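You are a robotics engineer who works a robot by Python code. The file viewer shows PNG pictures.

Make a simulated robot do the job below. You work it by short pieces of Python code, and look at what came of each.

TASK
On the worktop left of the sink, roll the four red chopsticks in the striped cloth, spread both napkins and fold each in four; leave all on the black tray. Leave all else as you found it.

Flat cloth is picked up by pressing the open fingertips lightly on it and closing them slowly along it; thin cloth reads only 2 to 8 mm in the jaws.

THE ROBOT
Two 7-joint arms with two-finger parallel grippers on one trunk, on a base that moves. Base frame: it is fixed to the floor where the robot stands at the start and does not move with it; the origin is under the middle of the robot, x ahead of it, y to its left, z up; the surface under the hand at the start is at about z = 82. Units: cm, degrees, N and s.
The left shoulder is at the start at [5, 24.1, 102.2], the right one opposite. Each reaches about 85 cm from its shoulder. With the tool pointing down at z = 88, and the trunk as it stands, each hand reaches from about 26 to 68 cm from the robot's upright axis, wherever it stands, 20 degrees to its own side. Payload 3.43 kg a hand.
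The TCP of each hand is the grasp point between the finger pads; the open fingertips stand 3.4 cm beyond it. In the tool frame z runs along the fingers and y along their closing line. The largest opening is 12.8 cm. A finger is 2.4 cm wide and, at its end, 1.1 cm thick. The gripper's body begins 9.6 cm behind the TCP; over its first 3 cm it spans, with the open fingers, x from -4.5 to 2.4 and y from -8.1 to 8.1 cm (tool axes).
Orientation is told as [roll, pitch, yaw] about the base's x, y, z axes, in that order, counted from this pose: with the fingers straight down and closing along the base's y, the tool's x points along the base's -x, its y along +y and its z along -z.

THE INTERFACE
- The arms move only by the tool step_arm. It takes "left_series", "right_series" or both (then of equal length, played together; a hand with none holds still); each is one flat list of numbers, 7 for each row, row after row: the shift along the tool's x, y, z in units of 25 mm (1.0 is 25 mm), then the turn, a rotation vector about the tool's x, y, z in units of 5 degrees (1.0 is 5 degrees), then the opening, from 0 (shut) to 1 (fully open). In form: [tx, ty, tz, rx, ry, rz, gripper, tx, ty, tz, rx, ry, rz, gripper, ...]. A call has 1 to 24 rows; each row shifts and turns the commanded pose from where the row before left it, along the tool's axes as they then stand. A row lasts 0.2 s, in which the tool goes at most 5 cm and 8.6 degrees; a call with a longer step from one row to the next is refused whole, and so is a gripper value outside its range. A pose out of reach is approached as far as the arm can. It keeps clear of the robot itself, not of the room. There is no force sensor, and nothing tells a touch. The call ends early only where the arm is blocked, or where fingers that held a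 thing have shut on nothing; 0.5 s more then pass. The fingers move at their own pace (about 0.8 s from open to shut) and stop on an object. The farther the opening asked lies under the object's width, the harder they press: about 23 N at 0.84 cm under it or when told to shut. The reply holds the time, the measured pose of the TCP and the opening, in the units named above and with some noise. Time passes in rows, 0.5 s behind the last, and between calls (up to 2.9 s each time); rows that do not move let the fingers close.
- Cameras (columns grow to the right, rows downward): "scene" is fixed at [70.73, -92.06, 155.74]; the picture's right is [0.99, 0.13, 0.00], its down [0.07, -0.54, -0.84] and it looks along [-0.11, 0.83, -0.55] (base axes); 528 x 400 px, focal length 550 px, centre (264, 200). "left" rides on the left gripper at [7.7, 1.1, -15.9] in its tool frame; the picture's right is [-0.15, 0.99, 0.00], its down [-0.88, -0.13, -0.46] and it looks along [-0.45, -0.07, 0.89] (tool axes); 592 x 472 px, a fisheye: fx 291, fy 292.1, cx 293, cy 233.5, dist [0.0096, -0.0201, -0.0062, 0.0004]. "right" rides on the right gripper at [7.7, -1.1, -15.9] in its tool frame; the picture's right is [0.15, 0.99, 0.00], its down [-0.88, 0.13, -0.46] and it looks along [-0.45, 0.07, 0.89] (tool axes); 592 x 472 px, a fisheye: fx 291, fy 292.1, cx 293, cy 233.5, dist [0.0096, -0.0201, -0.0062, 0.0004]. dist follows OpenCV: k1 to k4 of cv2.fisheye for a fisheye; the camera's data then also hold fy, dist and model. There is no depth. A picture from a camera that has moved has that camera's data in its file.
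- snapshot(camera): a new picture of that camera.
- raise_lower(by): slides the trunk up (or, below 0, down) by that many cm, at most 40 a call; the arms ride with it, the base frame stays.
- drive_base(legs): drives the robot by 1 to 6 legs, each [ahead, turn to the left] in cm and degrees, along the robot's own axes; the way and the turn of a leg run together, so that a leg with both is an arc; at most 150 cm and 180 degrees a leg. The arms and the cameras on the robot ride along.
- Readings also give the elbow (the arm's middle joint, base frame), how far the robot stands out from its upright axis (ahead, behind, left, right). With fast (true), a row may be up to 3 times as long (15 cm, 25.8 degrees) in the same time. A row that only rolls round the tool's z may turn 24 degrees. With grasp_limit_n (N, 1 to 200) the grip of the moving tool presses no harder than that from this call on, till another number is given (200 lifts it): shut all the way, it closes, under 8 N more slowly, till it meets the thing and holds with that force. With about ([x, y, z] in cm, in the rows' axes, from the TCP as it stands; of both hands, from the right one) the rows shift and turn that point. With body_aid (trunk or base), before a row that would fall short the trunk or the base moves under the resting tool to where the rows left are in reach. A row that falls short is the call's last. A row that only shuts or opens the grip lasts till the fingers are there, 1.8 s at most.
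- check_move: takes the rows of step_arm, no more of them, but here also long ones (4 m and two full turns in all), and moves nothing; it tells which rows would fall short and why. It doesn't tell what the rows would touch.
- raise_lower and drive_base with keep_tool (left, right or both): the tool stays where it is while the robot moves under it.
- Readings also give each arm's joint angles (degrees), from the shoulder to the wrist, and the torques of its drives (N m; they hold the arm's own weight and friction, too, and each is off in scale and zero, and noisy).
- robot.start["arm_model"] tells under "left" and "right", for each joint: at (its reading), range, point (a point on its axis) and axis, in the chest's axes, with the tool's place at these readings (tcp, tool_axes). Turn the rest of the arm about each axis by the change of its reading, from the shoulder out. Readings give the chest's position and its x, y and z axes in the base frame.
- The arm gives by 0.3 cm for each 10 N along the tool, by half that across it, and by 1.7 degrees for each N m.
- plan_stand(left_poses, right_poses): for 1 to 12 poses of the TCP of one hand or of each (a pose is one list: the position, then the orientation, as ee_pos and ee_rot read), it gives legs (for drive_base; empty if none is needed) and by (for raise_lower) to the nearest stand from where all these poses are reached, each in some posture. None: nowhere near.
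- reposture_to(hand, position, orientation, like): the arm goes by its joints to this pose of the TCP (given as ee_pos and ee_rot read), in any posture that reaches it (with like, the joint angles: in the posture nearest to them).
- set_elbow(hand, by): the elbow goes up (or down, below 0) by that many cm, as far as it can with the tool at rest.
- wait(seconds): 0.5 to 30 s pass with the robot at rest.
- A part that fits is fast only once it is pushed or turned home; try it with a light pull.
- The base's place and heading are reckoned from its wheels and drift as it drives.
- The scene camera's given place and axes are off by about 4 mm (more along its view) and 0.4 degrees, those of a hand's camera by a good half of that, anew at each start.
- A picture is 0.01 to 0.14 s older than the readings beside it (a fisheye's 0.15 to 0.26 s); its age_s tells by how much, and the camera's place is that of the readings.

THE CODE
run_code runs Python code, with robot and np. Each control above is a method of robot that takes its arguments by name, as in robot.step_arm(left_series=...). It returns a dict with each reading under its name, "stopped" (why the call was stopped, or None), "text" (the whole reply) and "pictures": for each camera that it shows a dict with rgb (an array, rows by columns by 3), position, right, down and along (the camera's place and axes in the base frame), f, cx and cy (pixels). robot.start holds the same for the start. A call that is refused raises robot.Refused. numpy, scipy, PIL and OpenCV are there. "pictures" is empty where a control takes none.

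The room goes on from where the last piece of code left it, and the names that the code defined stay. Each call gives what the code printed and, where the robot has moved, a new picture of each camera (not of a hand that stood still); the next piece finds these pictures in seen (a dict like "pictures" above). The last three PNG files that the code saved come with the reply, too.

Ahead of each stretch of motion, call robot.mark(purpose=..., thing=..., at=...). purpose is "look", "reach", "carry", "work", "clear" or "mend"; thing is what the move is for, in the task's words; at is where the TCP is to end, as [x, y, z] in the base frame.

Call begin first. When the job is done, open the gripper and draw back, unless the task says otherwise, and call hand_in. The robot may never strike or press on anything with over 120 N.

Request:
begin()

```text
The code runs in /workdir/runs/start0.
time_s: 0.0
left_ee_pos: [30.68, 52.16, 98.56]
left_ee_rot: [0.0, 0.1, -0.1]
left_grip_width: 12.8
left_joint angles: [118.6, -6.6, 80.6, 98.2, -120.3, -97.3, -96.1]
left_joint torques: [11.03, -1.6, -5.15, -2.64, -0.11, 0.01, 0.11]
left_elbow: [32.1, 22.5, 117.3]
right_ee_pos: [41.13, -15.86, 102.89]
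right_ee_rot: [0.1, -0.1, -0.1]
right_grip_width: 12.8
right_joint angles: [136.0, 34.3, -106.4, 94.7, -52.2, 98.1, -122.2]
right_joint torques: [12.89, -1.43, 6.42, -4.43, 0.03, 0.08, -0.08]
right_elbow: [24.0, -40.0, 121.0]
trunk travel left (down, up): [-19.3, 20.8]
robot x, y, heading: [-0.12, -0.11, -0.2]
stands out: [46.0, 28.0, 60.0, 47.0]
chest position: [0.0, -0.0, 102.16]
chest axes: [[1.0, 0.0, 0.0], [0.0, 1.0, 0.0], [0.0, 0.0, 1.0]]
at 0 s; pictures: scene, right, left
```

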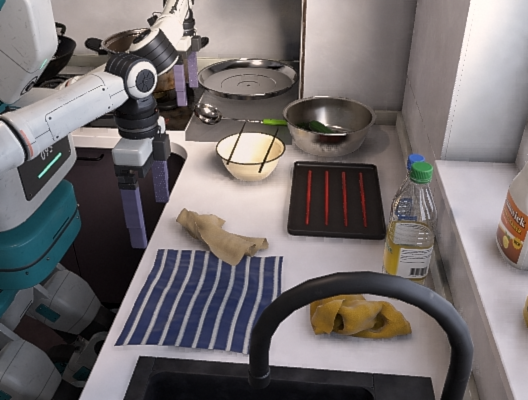

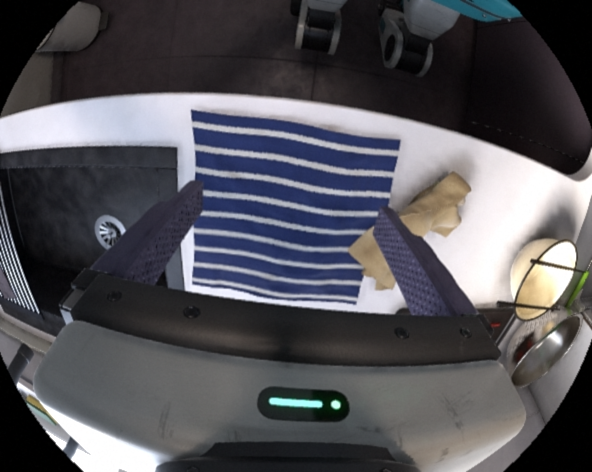

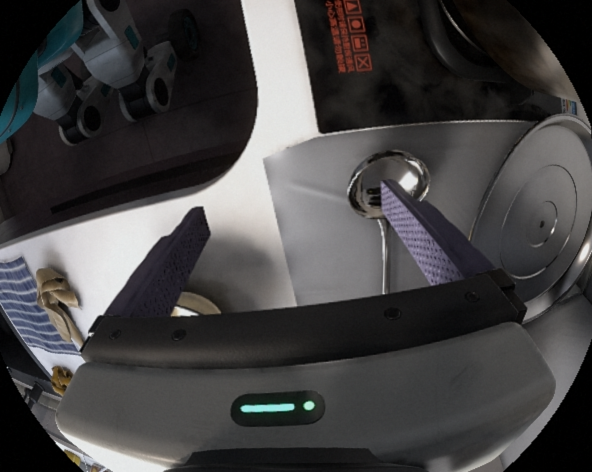

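```python
import numpy as np, cv2, os
from PIL import Image
print(robot.start.keys())
for k,v in robot.start['pictures'].items():
    print(k,{a:b for a,b in v.items() if a!='rgb'})
print(robot.start['arm_model'])
print([m for m in dir(robot) if not m.startswith('_')])
P=robot.start['pictures']
im=Image.fromarray(P['scene']['rgb']).resize((528*3,400*3),Image.BICUBIC); im.save('a.png')
im=Image.fromarray(P['right']['rgb']).resize((592*2,472*2),Image.BICUBIC); im.save('b.png')
```

```text
dict_keys(['stopped', 'text', 'time_s', 'left_ee_pos', 'left_ee_rot', 'left_grip_width', 'left_joint angles', 'left_joint torques', 'left_elbow', 'right_ee_pos', 'right_ee_rot', 'right_grip_width', 'right_joint angles', 'right_joint torques', 'right_elbow', 'trunk travel left (down, up)', 'robot x, y, heading', 'stands out', 'chest position', 'chest axes', 'pictures', 'arm_model'])
scene {'position': array([ 70.73, -92.06, 155.74]), 'right': array([0.9915, 0.1299, 0.    ]), 'down': array([ 0.0708, -0.5404, -0.8384]), 'along': array([-0.1089,  0.8313, -0.545 ]), 'f': 549.5, 'cx': 264.0, 'cy': 200.0, 'age_s': 0.096}
right {'position': array([ 33.44, -17.08, 118.74]), 'right': array([-1.438e-01,  9.896e-01, -5.000e-04]), 'down': array([0.8795, 0.1281, 0.4582]), 'along': array([ 0.4535,  0.0655, -0.8888]), 'f': 291.0, 'cx': 293.0, 'cy': 233.5, 'fy': 292.1, 'dist': array([ 0.0096, -0.0201, -0.0062,  0.0004]), 'model': 'fisheye', 'age_s': 0.186}
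left {'position': array([ 22.97,  53.28, 114.41]), 'right': array([ 0.1485,  0.9889, -0.0018]), 'down': array([ 0.8804, -0.1314,  0.4558]), 'along': array([ 0.4504, -0.0693, -0.8902]), 'f': 291.0, 'cx': 293.0, 'cy': 233.5, 'fy': 292.1, 'dist': array([ 0.0096, -0.0201, -0.0062,  0.0004]), 'model': 'fisheye', 'age_s': 0.202}
{'left': {'at': [118.64, -6.61, 80.6, 98.19, -120.32, -97.32, -96.06], 'range': [[-66.0, 170.0], [-23.0, 147.0], [-147.0, 147.0], [2.0, 144.0], [-164.0, 164.0], [-115.0, 115.0], [-172.0, 172.0]], 'point': [[5.0, 17.68, 0.0], [5.0, 24.12, 0.0], [13.11, 23.04, 4.43], [32.07, 22.51, 15.16], [32.81, 32.03, 17.38], [30.71, 52.15, 19.99], [30.7, 52.15, 14.49]], 'axis': [[0.0, -1.0, 0.0], [-0.4793, 0.0, 0.8776], [-0.8718, 0.1151, -0.4761], [-0.4894, -0.1623, 0.8568], [0.1031, -0.9864, -0.1279], [0.9946, 0.1041, -0.0013], [0.0014, -0.0003, 1.0]], 'slides': [False, False, False, False, False, False, False], 'tcp': [30.68, 52.16, -3.61], 'tool_axes': [[-1.0, 0.0014, 0.0014], [0.0014, 1.0, 0.0003], [-0.0014, 0.0003, -1.0]]}, 'right': {'at': [135.96, 34.29, -106.35, 94.69, -52.16, 98.11, -122.24], 'range': [[-66.0, 170.0], [-23.0, 147.0], [-147.0, 147.0], [2.0, 144.0], [-164.0, 164.0], [-115.0, 115.0], [-172.0, 172.0]], 'point': [[5.0, -17.67, 0.0], [5.0, -24.11, 0.0], [10.34, -29.35, 5.52], [23.96, -39.99, 18.8], [30.28, -32.96, 21.39], [41.08, -15.9, 24.32], [41.09, -15.89, 18.82]], 'axis': [[0.0, -1.0, 0.0], [0.7189, 0.0, -0.6952], [0.5743, -0.5634, 0.5939], [-0.5795, 0.2326, 0.7811], [0.5293, 0.8362, 0.1437], [-0.8449, 0.5349, -0.0007], [0.002, 0.0018, -1.0]], 'slides': [False, False, False, False, False, False, False], 'tcp': [41.13, -15.86, 0.72], 'tool_axes': [[-1.0, 0.0017, -0.002], [0.0017, 1.0, 0.0018], [0.002, 0.0018, -1.0]]}}
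['Refused', 'start']
at 0 s; pictures: a.png, b.png
```

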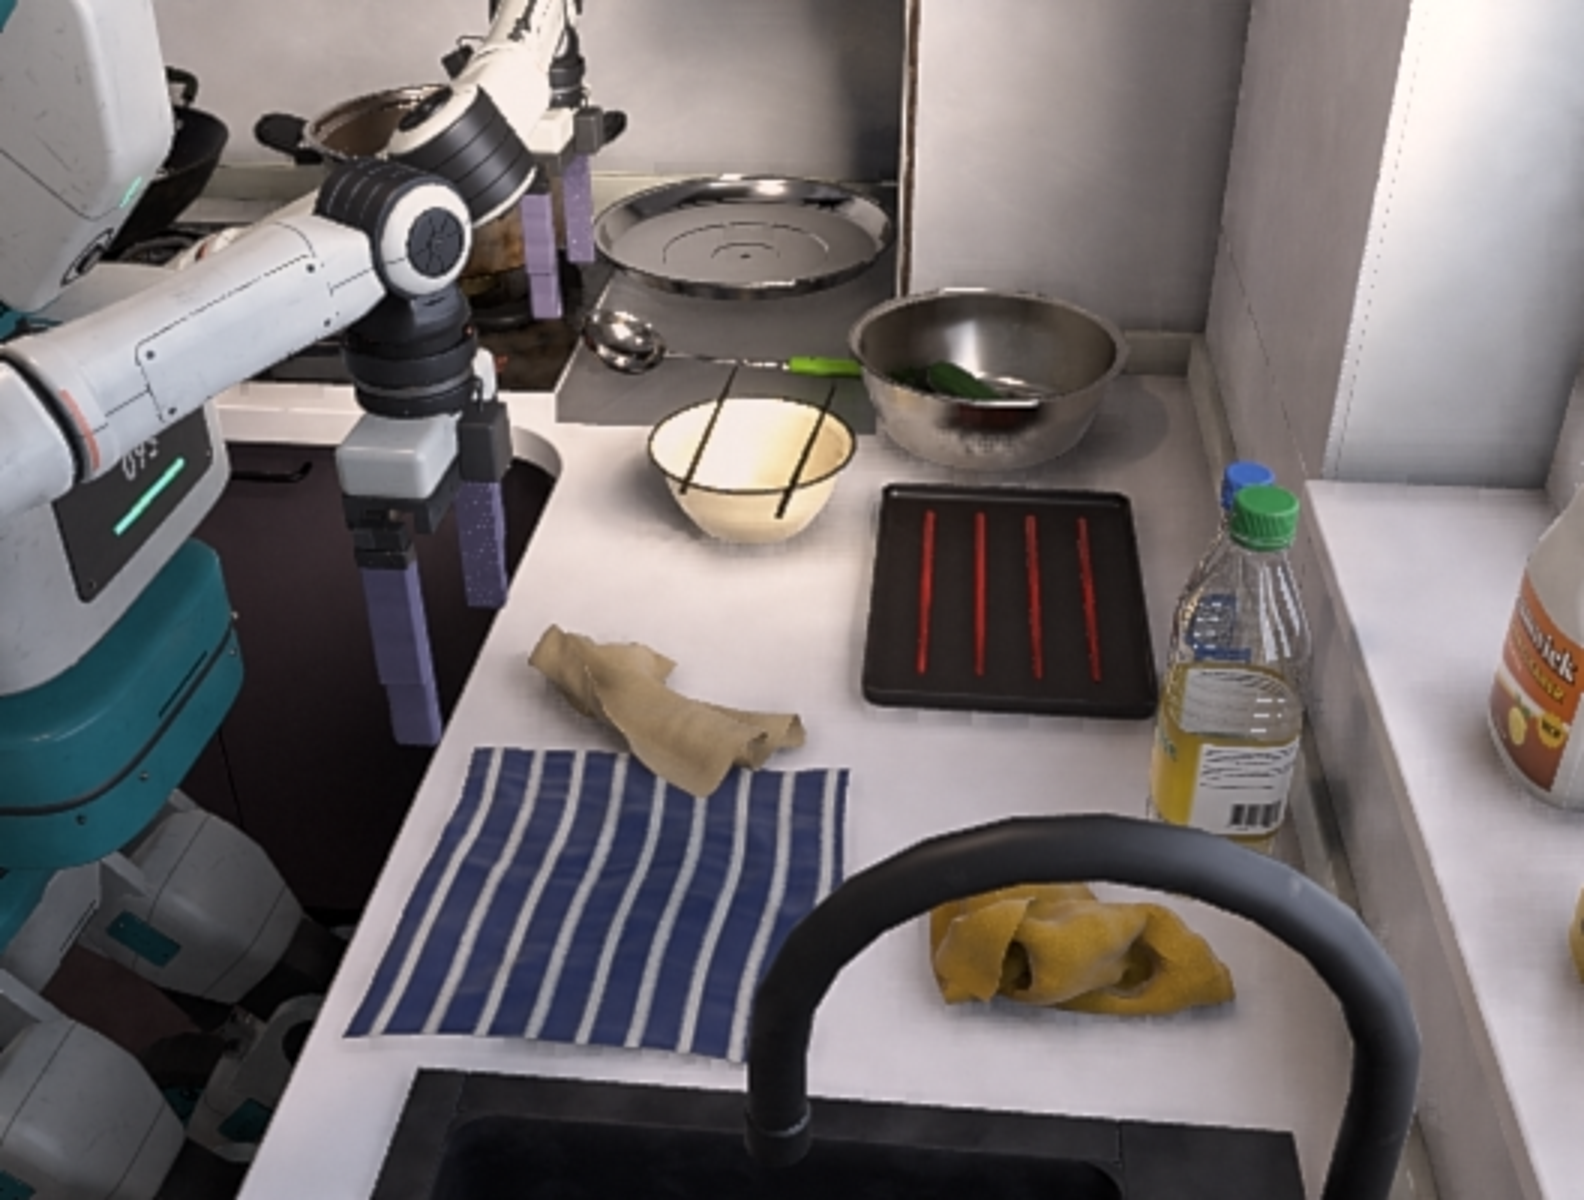

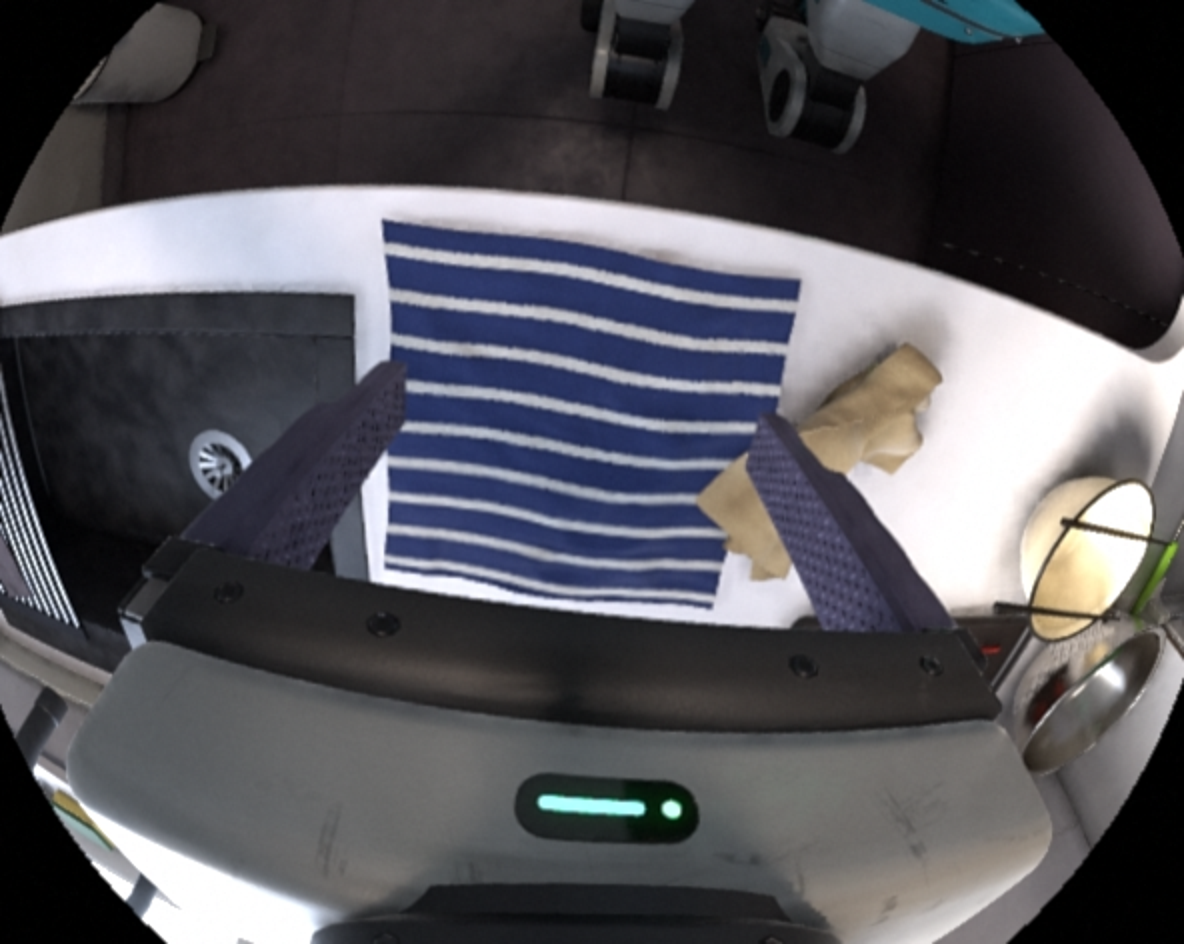

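```python
from scipy.spatial.transform import Rotation as Rot
def ray(c,u,v):
    if c.get('model')=='fisheye':
        K=np.array([[c['f'],0,c['cx']],[0,c['fy'],c['cy']],[0,0,1.]])
        x=(u-c['cx'])/c['f']; y=(v-c['cy'])/c['fy']
        td=np.hypot(x,y); th=td; k=c['dist']
        for _ in range(20):
            th=td/(1+k[0]*th**2+k[1]*th**4+k[2]*th**6+k[3]*th**8)
        s=np.sin(th)/max(td,1e-9)
        d=np.array([x*s,y*s,np.cos(th)])
    else:
        d=np.array([(u-c['cx'])/c['f'],(v-c['cy'])/c['f'],1.])
    w=d[0]*c['right']+d[1]*c['down']+d[2]*c['along']
    return np.array(c['position'],float),w/np.linalg.norm(w)
def bp(c,u,v,z):
    o,d=ray(c,u,v); return o+d*(z-o[2])/d[2]
def proj(c,X):
    X=np.asarray(X,float); d=X-c['position']
    x=d@c['right'];y=d@c['down'];z=d@c['along']
    if c.get('model')=='fisheye':
        r=np.hypot(x,y); th=np.arctan2(r,z);k=c['dist']
        td=th*(1+k[0]*th**2+k[1]*th**4+k[2]*th**6+k[3]*th**8)
        s=td/np.maximum(r,1e-9)
        return np.stack([c['cx']+c['f']*x*s,c['cy']+c['fy']*y*s],-1)
    return np.stack([c['cx']+c['f']*x/z,c['cy']+c['f']*y/z],-1)
def tri(*obs):
    A=np.zeros((3,3));b=np.zeros(3);L=[]
    for c,u,v in obs:
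        o,d=ray(c,u,v);M=np.eye(3)-np.outer(d,d);A+=M;b+=M@o;L.append((o,M))
    X=np.linalg.solve(A,b)
    return X,[np.linalg.norm(M@(X-o)) for o,M in L]
def ortho(c,z,xr=(20,100),yr=(-45,45),s=12,name=None,grid=5):
    # picture: up = +x, left = +y
    xs=np.arange(xr[1],xr[0],-1/s); ys=np.arange(yr[1],yr[0],-1/s)
    X,Y=np.meshgrid(xs,ys,indexing='ij')
    uv=proj(c,np.stack([X,Y,np.full_like(X,z)],-1)).astype(np.float32)
    im=cv2.remap(c['rgb'],uv[...,0],uv[...,1],cv2.INTER_CUBIC)
    if grid:
        ov=im.copy()
        for x in range(int(np.ceil(xr[0]/grid)*grid),int(xr[1])+1,grid):
            r=int((xr[1]-x)*s); cv2.line(ov,(0,r),(im.shape[1],r),(0,255,0),1)
        for y in range(int(np.ceil(yr[0]/grid)*grid),int(yr[1])+1,grid):
            r=int((yr[1]-y)*s); cv2.line(ov,(r,0),(r,im.shape[0]),(0,255,0),1)
        im=cv2.addWeighted(im,.75,ov,.25,0)
        for x in range(int(np.ceil(xr[0]/grid)*grid),int(xr[1])+1,grid):
            cv2.putText(im,str(x),(2,int((xr[1]-x)*s)-2),0,.45,(255,0,255),1,cv2.LINE_AA)
        for y in range(int(np.ceil(yr[0]/grid)*grid),int(yr[1])+1,grid):
            cv2.putText(im,str(y),(int((yr[1]-y)*s)+2,14),0,.45,(255,0,255),1,cv2.LINE_AA)
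    if name: Image.fromarray(im).save(name)
    return im
S0=P['scene'];R0=P['right'];L0=P['left']
for s_,r_ in [((345/3,1037/3),(383/2,219/2)),((476/3,747/3),(801/2,280/2)),((850/3,769/3),(712/2,609/2)),((418/3,1069/3),(354/2,295/2))]:
    print(tri((S0,s_[0]-.33,s_[1]-.33),(R0,r_[0]-.25,r_[1]-.25)))
ortho(S0,82,name='a.png'); ortho(R0,82,name='b.png');ortho(L0,82,yr=(-20,70),name='c.png')
```

```text
(array([ 36.42126623, -29.60535317,  82.44481064]), [np.float64(0.07276898410734318), np.float64(0.07276898410734392)])
(array([36.38467971, -2.96255702, 83.07162449]), [np.float64(0.10706812469038358), np.float64(0.10706812469037835)])
(array([62.94923728, -2.40952934, 83.26114943]), [np.float64(0.07560242415305764), np.float64(0.07560242415302787)])
(array([ 41.46062423, -31.36169171,  82.51397637]), [np.float64(0.14390831574829582), np.float64(0.14390831574830337)])
at 0 s; pictures: a.png, b.png, c.png
```

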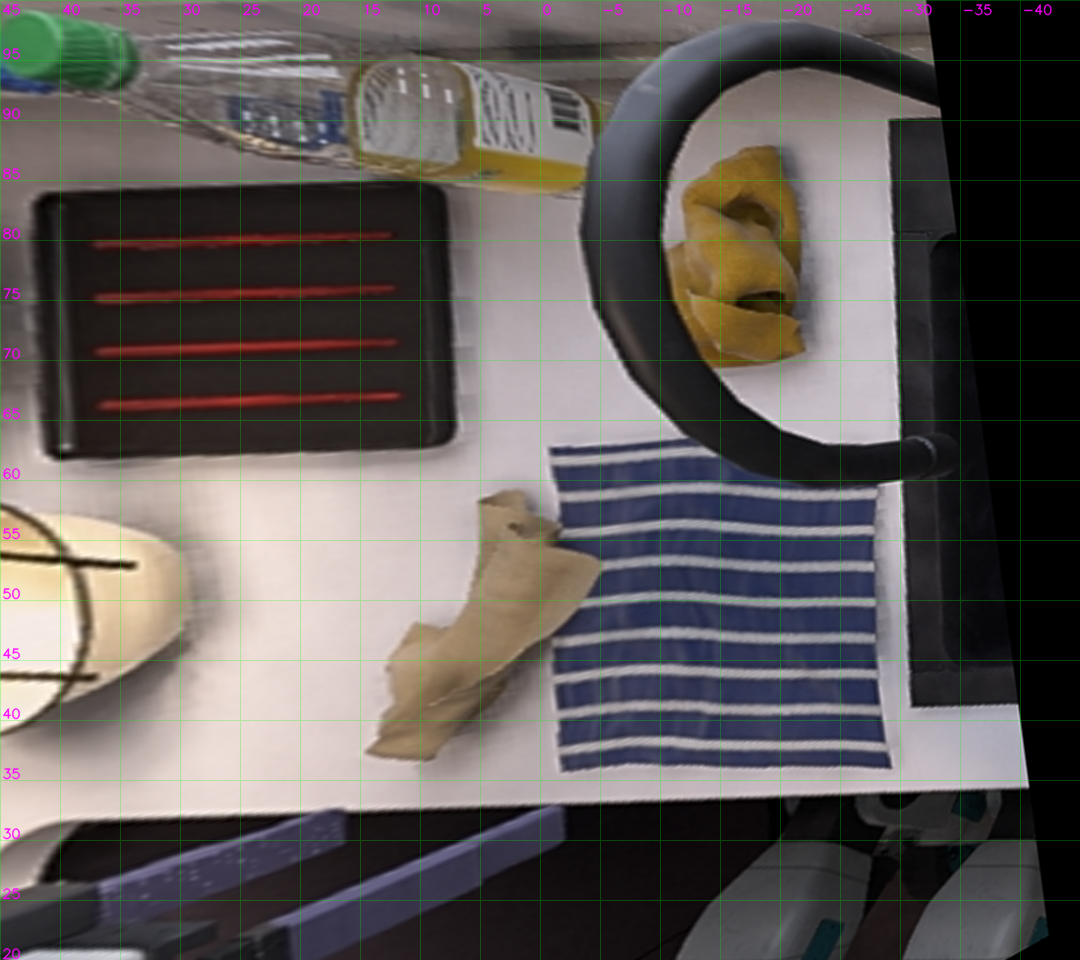

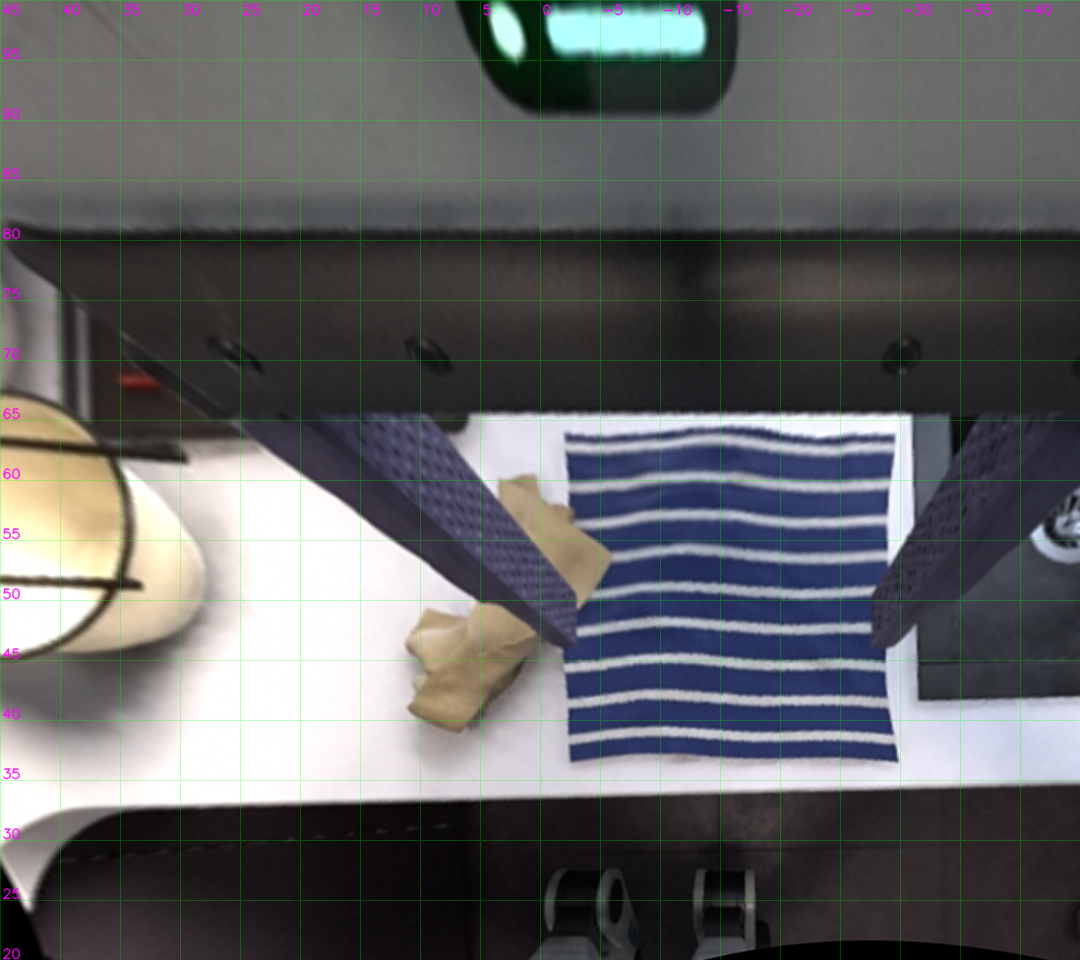

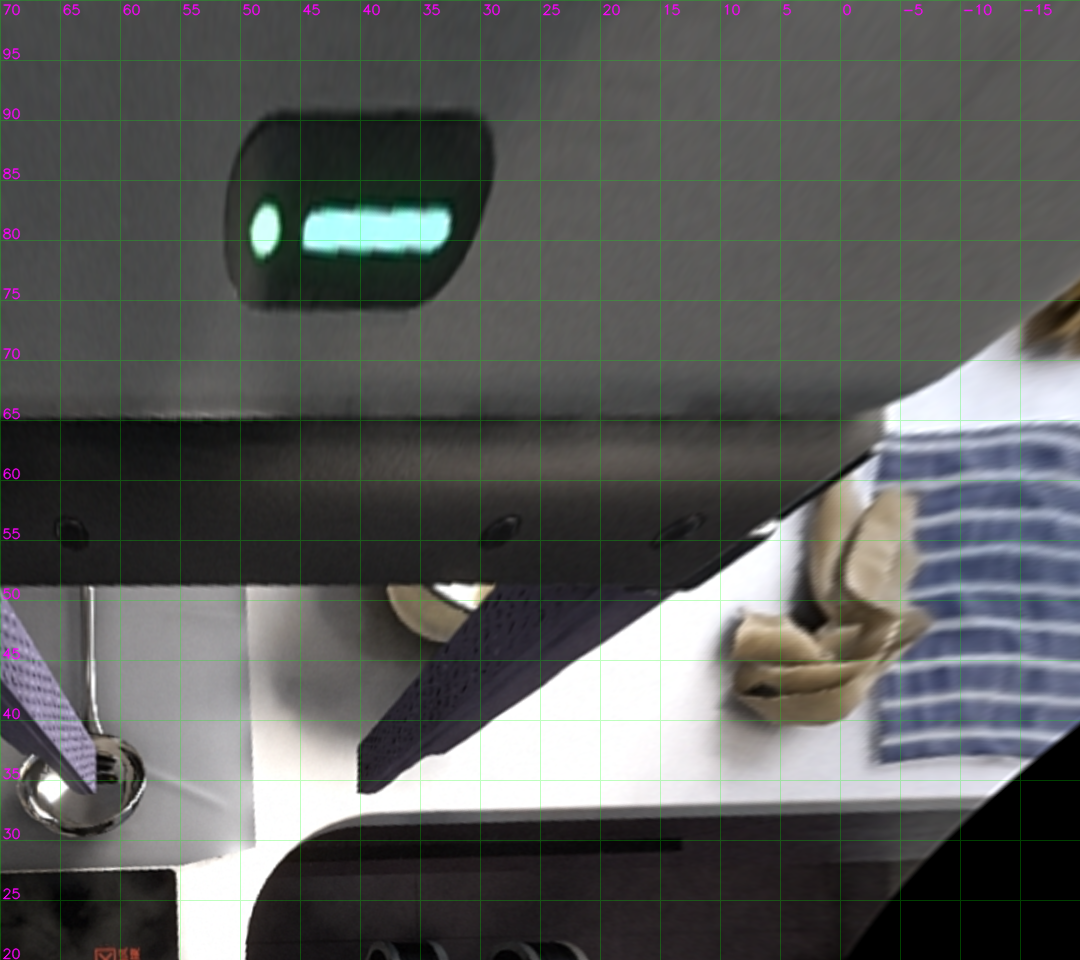

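```python
import time
def snap(cam,n=1):
    ims=[]
    for i in range(n):
        r=robot.snapshot(camera=cam); c=dict(r['pictures'][cam]); ims.append(c['rgb'].astype(np.float32))
    c['rgb']=np.clip(np.mean(ims,0)+.5,0,255).astype(np.uint8)
    return c
def crop(c,box,k=4,name='a.png',gamma=1.0,grid=20):
    u0,v0,u1,v1=box
    im=c['rgb'][v0:v1,u0:u1].astype(np.float32)/255
    im=(im**gamma*255).astype(np.uint8)
    im=cv2.resize(im,None,fx=k,fy=k,interpolation=cv2.INTER_CUBIC)
    if grid:
        for u in range((u0//grid+1)*grid,u1,grid):
            x=int((u-u0+.5)*k); cv2.line(im,(x,0),(x,8),(0,255,0),1); cv2.putText(im,str(u),(x-12,20),0,.4,(0,255,0),1,cv2.LINE_AA)
        for v in range((v0//grid+1)*grid,v1,grid):
            y=int((v-v0+.5)*k); cv2.line(im,(0,y),(8,y),(0,255,0),1); cv2.putText(im,str(v),(10,y+4),0,.4,(0,255,0),1,cv2.LINE_AA)
    if name: Image.fromarray(im).save(name)
    return im
t=time.time()
r=robot.snapshot(camera='scene'); print(r['text'], r.keys())
S0=snap('scene',4);R0=snap('right',3);L0=snap('left',3)
print(time.time()-t)
crop(S0,(0,130,270,400),4,'a.png',.6)
crop(R0,(250,0,592,300),3,'b.png',.6)
crop(L0,(0,0,300,400),3,'c.png',.6)
```

```text
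taken dict_keys(['stopped', 'text', 'taken', 'pictures'])
4.746833562850952
at 0 s; pictures: a.png, b.png, c.png
```

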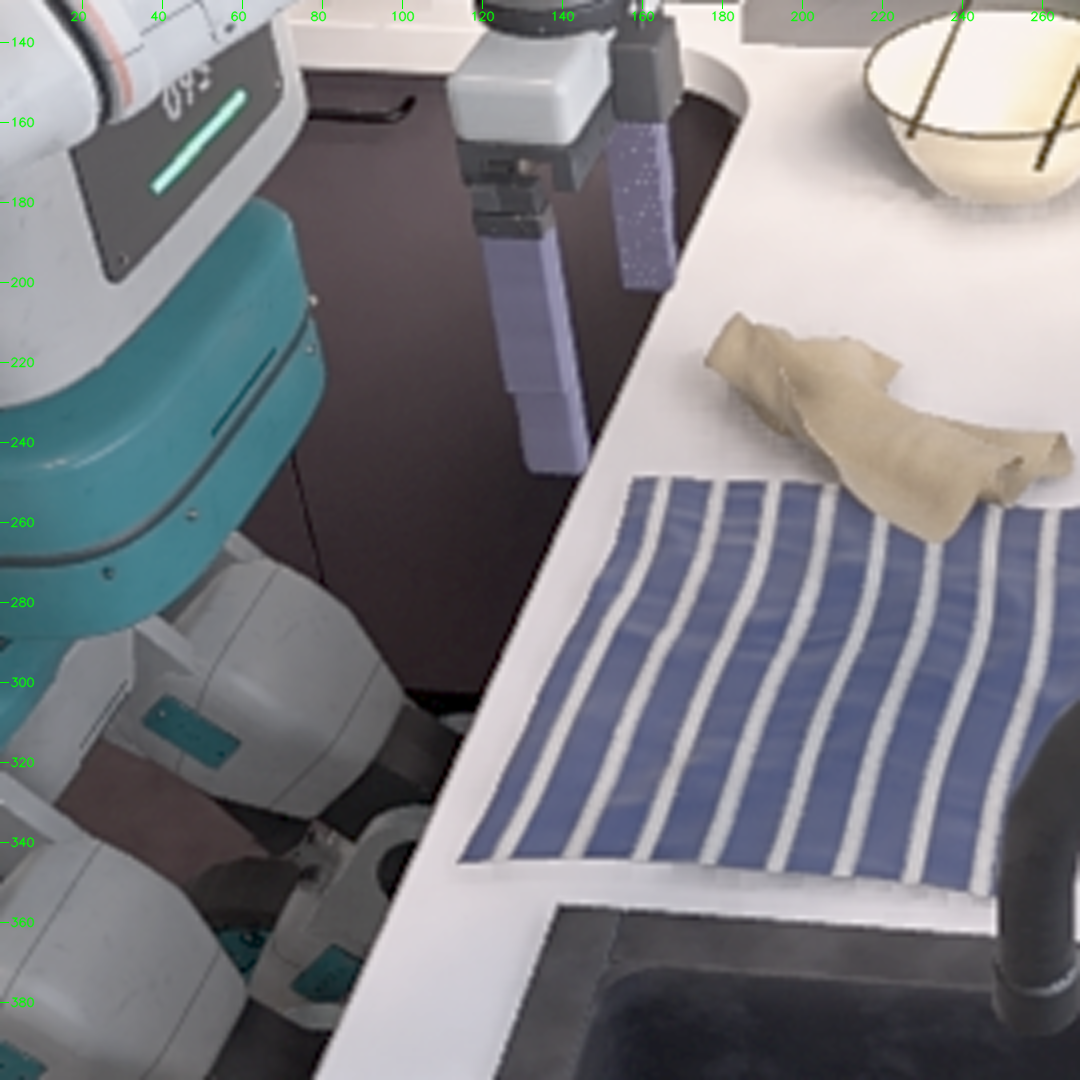

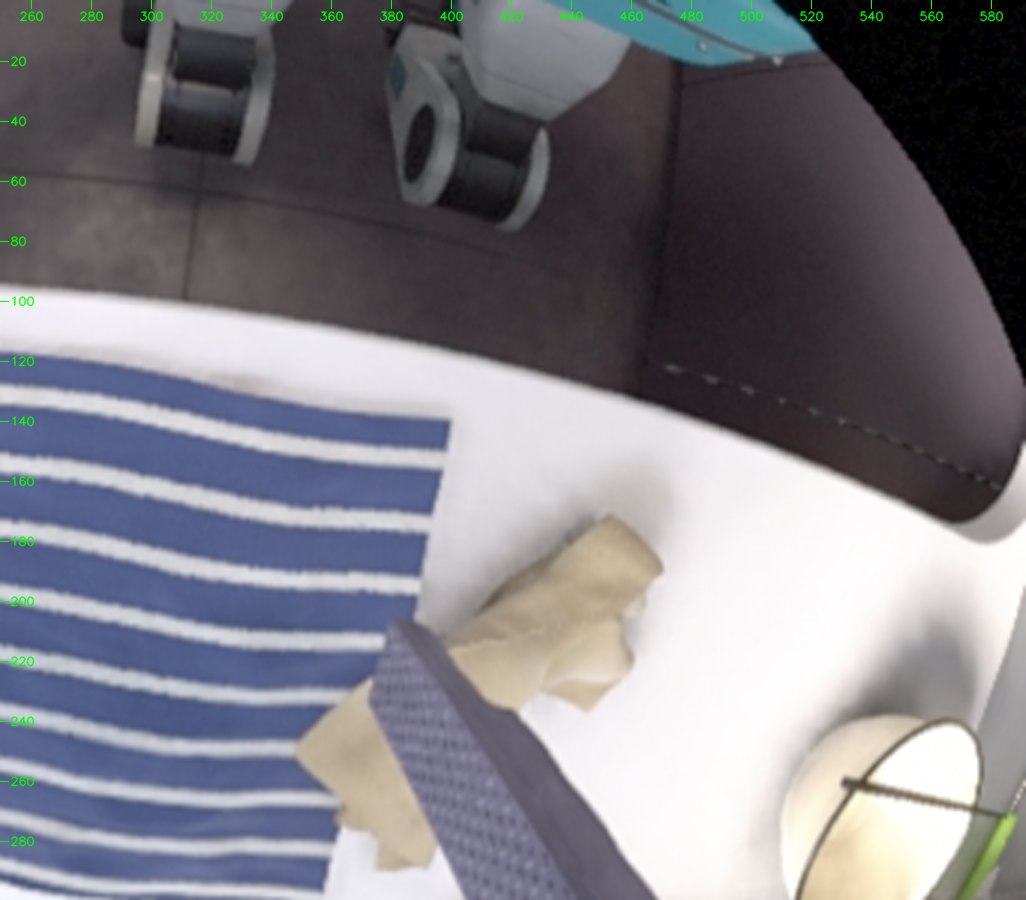

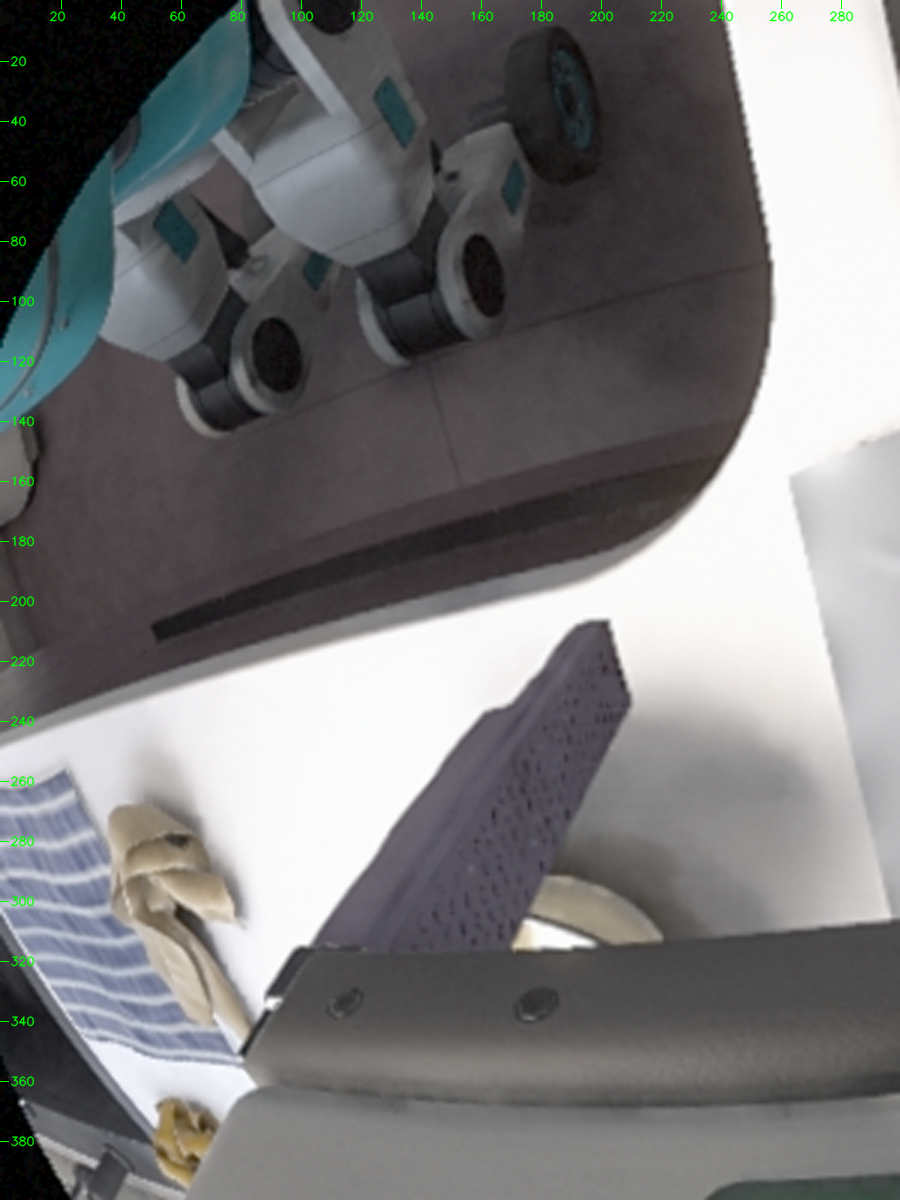

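```python
print('right knee, left hub',tri((L0,92,118),(S0,30,470)))
print('left knee front-left',tri((R0,422,75),(L0,160,112)))
print('left knee front-right',tri((R0,390,67),(L0,134,121)))
print('right knee front-left',tri((R0,331,54),(L0,90,137)))
print('right knee front-right',tri((R0,299,49),(L0,72,145)))
print('teal bolt',tri((R0,509,20),(S0,77.5,204.5)), tri((R0,484,15),(S0,77,216.5)))
print('teal pad L shin', tri((R0,382,24),(S0,81,372)))
# worktop edge
for u,v in [(260,96),(400,116),(500,143)]: print(bp(R0,u,v,82.4))
for u,v in [(30,238),(120,210),(190,194)]: print(bp(L0,u,v,82.4),bp(L0,u,v+6,82.4))
for u,v in [(52,210),(230,153)]: print(bp(L0,u,v,0),bp(L0,u,v,10))
print('tap', tri((S0,258,385),(R0,22,345)), tri((S0,258,385),(L0,35,385)))
crop(R0,(0,200,200,472),4,'b.png',.7)
crop(S0,(240,130,528,400),4,'a.png',.7)
crop(L0,(0,240,140,440),6,'c.png',.8)
```

```text
right knee, left hub (array([  7.57465662, -21.02088202,  23.53615444]), [np.float64(5.04523746860797), np.float64(5.045237468607961)])
left knee front-left (array([19.84828255, 17.30649781, 38.61733846]), [np.float64(0.21128081344742178), np.float64(0.21128081344741934)])
left knee front-right (array([20.0369796 ,  7.86749016, 37.46947127]), [np.float64(0.3159242622579479), np.float64(0.31592426225795445)])
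right knee front-left (array([20.10804088, -8.96506546, 38.57575138]), [np.float64(0.5947633917670712), np.float64(0.5947633917670698)])
right knee front-right (array([ 20.18301085, -17.45444091,  38.85407532]), [np.float64(0.6378464489128572), np.float64(0.6378464489128619)])
teal bolt (array([11.95704088, 12.10945679, 82.29298135]), [np.float64(0.38593438318259754), np.float64(0.38593438318259204)]) (array([14.05628956,  6.91550225, 82.52960455]), [np.float64(0.32570233897948153), np.float64(0.32570233897948075)])
teal pad L shin (array([ 4.93381543,  6.06555928, 27.79837115]), [np.float64(0.2676669879477685), np.float64(0.26766698794776833)])
[ 34.15345234 -21.01806355  82.4       ]
[33.49484864 -3.37357018 82.4       ]
[32.67342617 13.81304224 82.4       ]
[33.10156202  4.03525608 82.4       ] [34.21295909  3.09757248 82.4       ]
[32.22519262 28.2748279  82.4       ] [33.05626163 27.90397671 82.4       ]
[32.03589422 39.2560015  82.4       ] [32.78452163 39.03407502 82.4       ]
[ 46.46450565 -86.56591163   0.        ] [ 44.41096963 -74.34268712  10.        ]
[41.35936059 24.73459634  0.        ] [39.7520395  27.22960584 10.        ]
tap (array([ 64.51929235, -51.43129961, 103.62792989]), [np.float64(0.23285327781208837), np.float64(0.23285327781209308)]) (array([ 68.34301637, -34.81740636,  88.00141911]), [np.float64(6.564414121453142), np.float64(6.5644141214531295)])
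at 0 s; pictures: b.png, a.png, c.png
```

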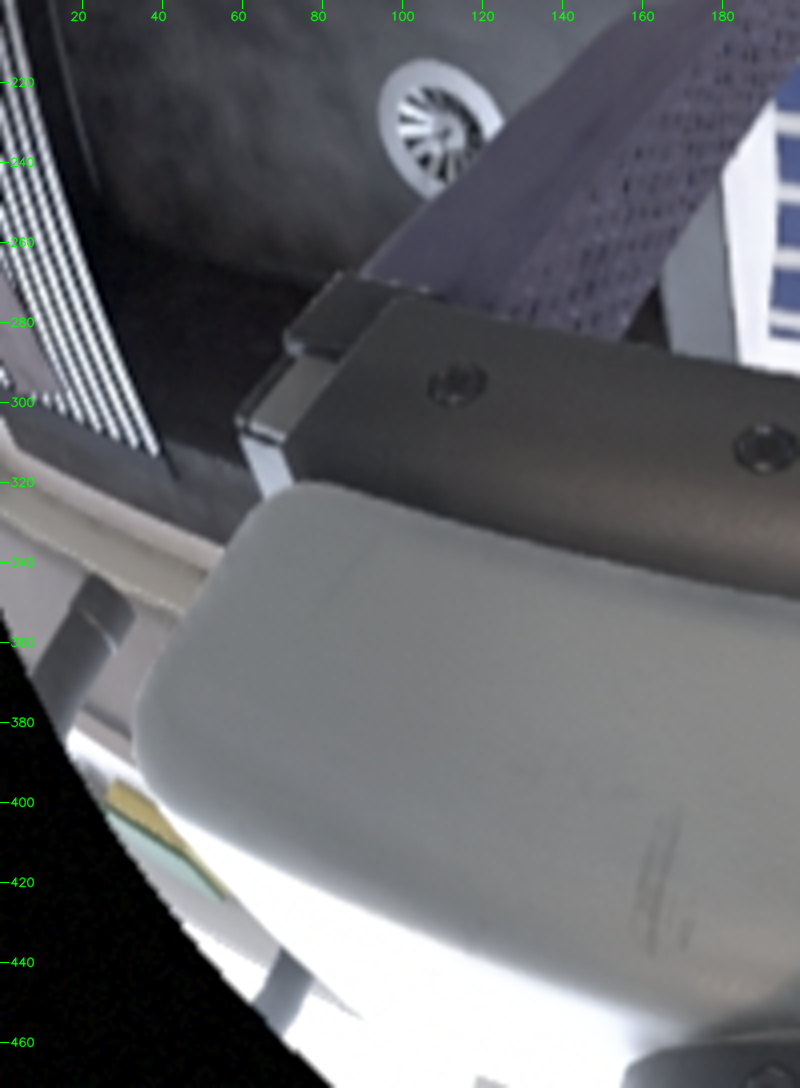

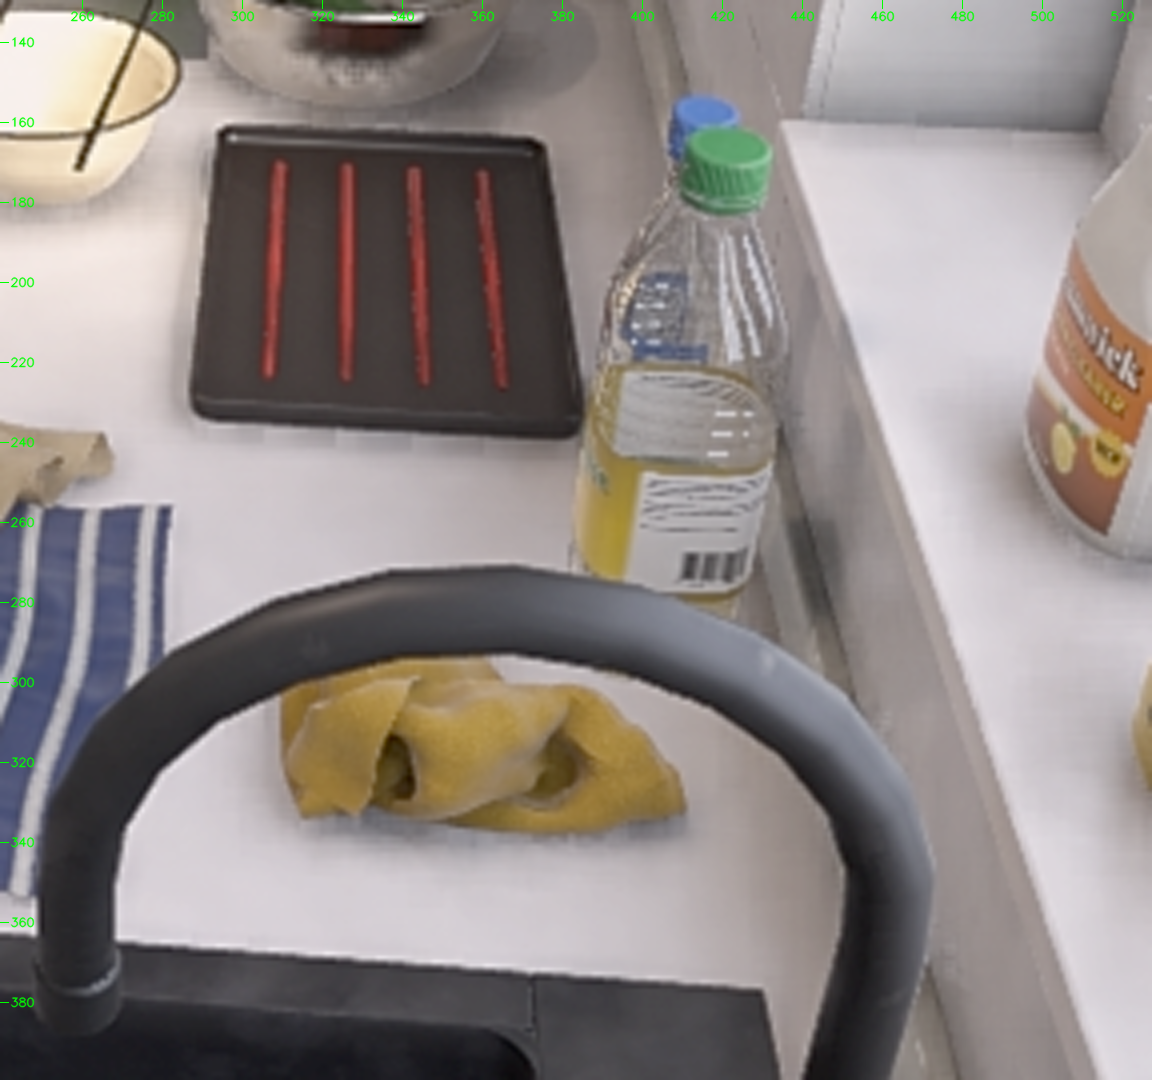

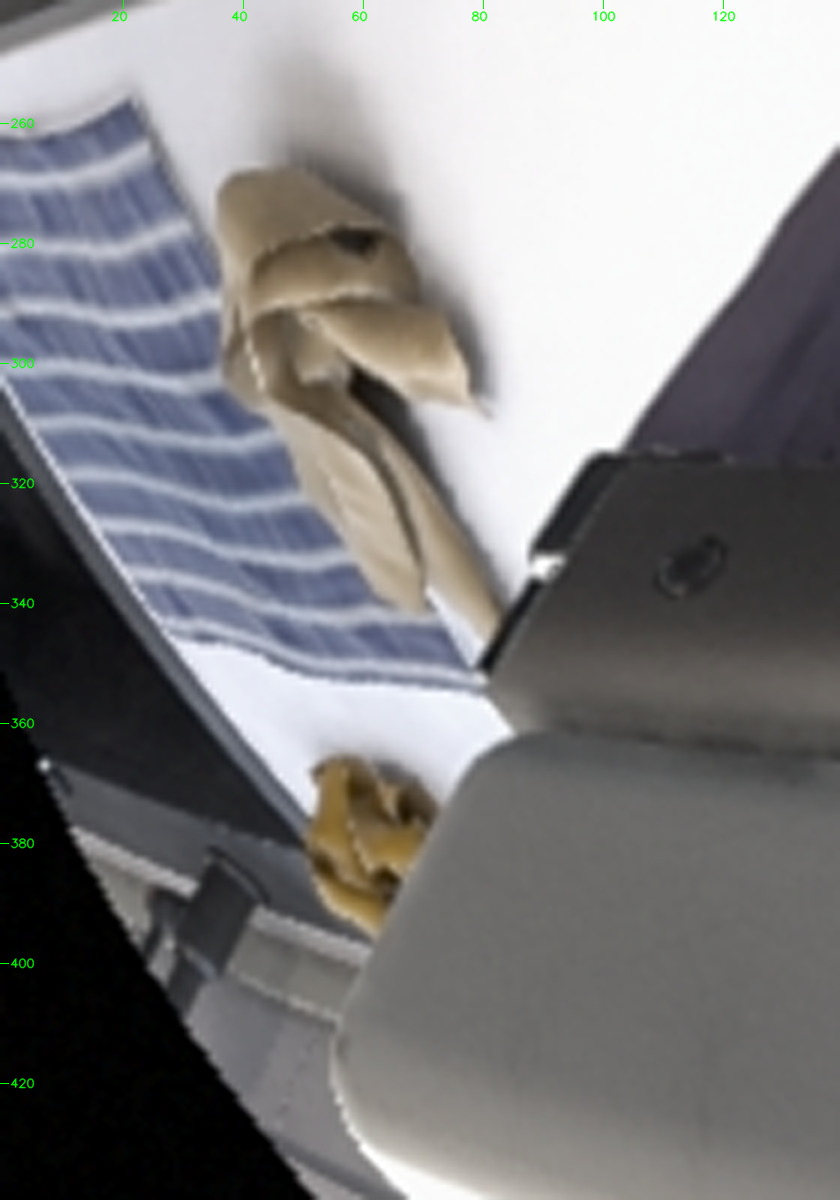

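```python
AM=robot.start['arm_model']
R_DOWN=np.diag([-1.,1,-1])
def rpy2R(r): return Rot.from_euler('xyz',r,degrees=True).as_matrix()@R_DOWN
def R2rpy(R): return Rot.from_matrix(R@R_DOWN.T).as_euler('xyz',degrees=True)
def rv(axis,deg): 
    a=np.array(axis,float); return Rot.from_rotvec(a/np.linalg.norm(a)*np.radians(deg)).as_matrix()
def rodr(a,t):
    K=np.array([[0,-a[2],a[1]],[a[2],0,-a[0]],[-a[1],a[0],0]]); return np.eye(3)+np.sin(t)*K+(1-np.cos(t))*K@K
AX={h:np.array(AM[h]['axis'])/np.linalg.norm(AM[h]['axis'],axis=1)[:,None] for h in AM}
def fk(h,q,chest):
    m=AM[h];cp,cR=chest;R=cR.copy();t=np.array(cp,float);pts=[];axs=[]
    for i in range(7):
        a=AX[h][i];p=np.array(m['point'][i]);pts.append(R@p+t);axs.append(R@a)
        Ri=rodr(a,np.radians(q[i]-m['at'][i]));t=t+R@(p-Ri@p);R=R@Ri
    return R@np.array(m['tcp'])+t,R@np.array(m['tool_axes']).T,np.array(pts),np.array(axs)
def ik(h,p,R,q0,chest,it=80,center=0.0):
    q=np.array(q0,float);rg=np.array(AM[h]['range']);mid=rg.mean(1);half=(rg[:,1]-rg[:,0])/2
    for k in range(it):
        P_,R_,pts,axs=fk(h,q,chest)
        e=np.r_[p-P_,20*Rot.from_matrix(R@R_.T).as_rotvec()]
        J=np.vstack([np.cross(axs,P_-pts).T,20*axs.T])
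        Ji=J.T@np.linalg.inv(J@J.T+2*np.eye(6))
        dq=Ji@e
        if center and k<it-10:
            g=-((q-mid)/half)**5
            dq+=center*(np.eye(7)-np.linalg.pinv(J)@J)@g
        dq*=min(1,.3/max(1e-9,abs(dq).max()))
        q=np.clip(q+np.degrees(dq),rg[:,0]+2,rg[:,1]-2)
        if not center and np.linalg.norm(e)<.01:break
    return q,np.linalg.norm(e),pts
def chest_at(x,y,hd,z): return (np.array([x,y,z]),rv([0,0,1],hd))
def Rt(yaw,tilt=0,tdir=0):
    # tool down with yaw, then leaned so that the fingers point toward horizontal heading tdir by tilt degrees
    ax=[np.sin(np.radians(tdir)),-np.cos(np.radians(tdir)),0]
    return rv(ax,tilt)@rv([0,0,1],yaw)@R_DOWN
TIP=3.4
def tcp_from_tip(t,R): return np.array(t,float)-TIP*R[:,2]
ZT=82.4
q0={h:np.array(AM[h]['at']) for h in AM}
np.set_printoptions(precision=2,suppress=True,linewidth=160)
for st in [(10,-1,-8,110),(10,-1,-8,118)]:
    ch=chest_at(*st);print(st)
    for h,yaw,y in [('left',-90,-8.5),('right',90,-23.5)]:
        q=q0[h]
        for nm,tip,R in [('edge',(62,y,ZT),Rt(yaw)),('grasp57',(57,y,ZT),Rt(yaw,-20)),('rel55',(55,y,ZT+2),Rt(yaw,60)),('rel50',(50,y,ZT+2),Rt(yaw,60)),('rel45',(45,y,ZT+2),Rt(yaw,60))]+([('chop',(78,23,ZT+.5),Rt(yaw)),('chop',(69,23,ZT+.5),Rt(yaw))] if h=='left' else []):
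            q,e,pts=ik(h,tcp_from_tip(tip,R),R,q,ch,center=.3)
            print(h,nm,q.round(),round(e,2),'elbow',pts[3].round(),'wrist',pts[5].round())
```

```text
(10, -1, -8, 110)
left edge [ 134.  -21.  145.   96. -122.  -55.  -92.] 32.48 elbow [ 39.   9. 129.] wrist [ 62.  22. 115.]
left grasp57 [ 119.  -21.  145.   69. -129.  -82.  -83.] 22.48 elbow [ 43.   9. 123.] wrist [ 70.  15. 112.]
left rel55 [  58.  -21.  145.  138.  162. -113. -170.] 65.1 elbow [41.  9. 93.] wrist [22. 31. 86.]
left rel50 [  56.  -21.  145.  142.  162. -113. -170.] 61.94 elbow [40.  9. 92.] wrist [20. 31. 88.]
left rel45 [  50.  -21.  145.  142.  162. -113. -170.] 58.92 elbow [38.  9. 90.] wrist [17. 31. 88.]
left chop [  88.   -7.   82.   32.  -82.  -92. -107.] 0.0 elbow [ 49.  16. 109.] wrist [ 78.  23. 110.]
left chop [ 102.  -21.  110.   76. -104.  -78. -128.] 4.76 elbow [ 46.   9. 115.] wrist [ 68.  28. 110.]
right edge [  91.   27.  -92.   77.  -89.   88. -170.] 20.41 elbow [ 38. -42. 110.] wrist [ 62. -23. 109.]
right grasp57 [  84.   20.  -83.   61.  -86.  108. -170.] 22.68 elbow [ 40. -38. 107.] wrist [ 66. -24. 108.]
right rel55 [ 111.   36. -145.  142. -162.   79. -142.] 7.7 elbow [ 33. -46. 117.] wrist [ 32. -23.  98.]
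right rel50 [ 112.   32. -145.  142. -162.   89. -133.] 8.62 elbow [ 35. -44. 118.] wrist [ 32. -22.  98.]
right rel45 [ 116.   14. -145.  142. -162.  101. -111.] 14.85 elbow [ 38. -36. 122.] wrist [ 31. -18.  99.]
(10, -1, -8, 118)
left edge [ 124.  -21.  145.   96. -120.  -46.  -93.] 34.92 elbow [ 42.   9. 133.] wrist [ 62.  22. 116.]
left grasp57 [ 108.  -21.  145.   65. -130.  -74.  -82.] 22.49 elbow [ 45.   8. 126.] wrist [ 71.  14. 111.]
left rel55 [  59.  -21.  145.  137.  161. -113. -170.] 68.18 elbow [ 41.   9. 102.] wrist [22. 31. 95.]
left rel50 [  49.  -21.  145.  134.  148. -113. -170.] 62.71 elbow [38.  9. 97.] wrist [18. 32. 91.]
left rel45 [  44.  -21.  145.  133.  162. -113. -170.] 62.22 elbow [36. 10. 96.] wrist [16. 32. 92.]
left chop [  79.   -4.   75.   27.  -73.  -86. -104.] 0.0 elbow [ 49.  18. 112.] wrist [ 78.  23. 110.]
left chop [  54.  -15.   40.   73.  -42. -109. -115.] 0.0 elbow [ 42.  12. 101.] wrist [ 69.  23. 110.]
right edge [  86.   26. -100.   74.  -90.   78. -170.] 20.58 elbow [ 38. -41. 116.] wrist [ 62. -23. 109.]
right grasp57 [  78.   18.  -88.   57.  -88.   99. -170.] 23.81 elbow [ 40. -37. 112.] wrist [ 66. -24. 108.]
right rel55 [  99.   25. -145.  135. -162.   83. -130.] 7.77 elbow [ 38. -42. 121.] wrist [ 32. -20. 101.]
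right rel50 [ 100.   16. -145.  142. -162.   94. -119.] 6.18 elbow [ 40. -37. 122.] wrist [ 28. -18. 102.]
right rel45 [ 102.   -8. -145.  142. -162.  106.  -92.] 14.59 elbow [ 42. -24. 123.] wrist [ 24. -13. 102.]
at 0 s; pictures: none, as the robot has not moved
```

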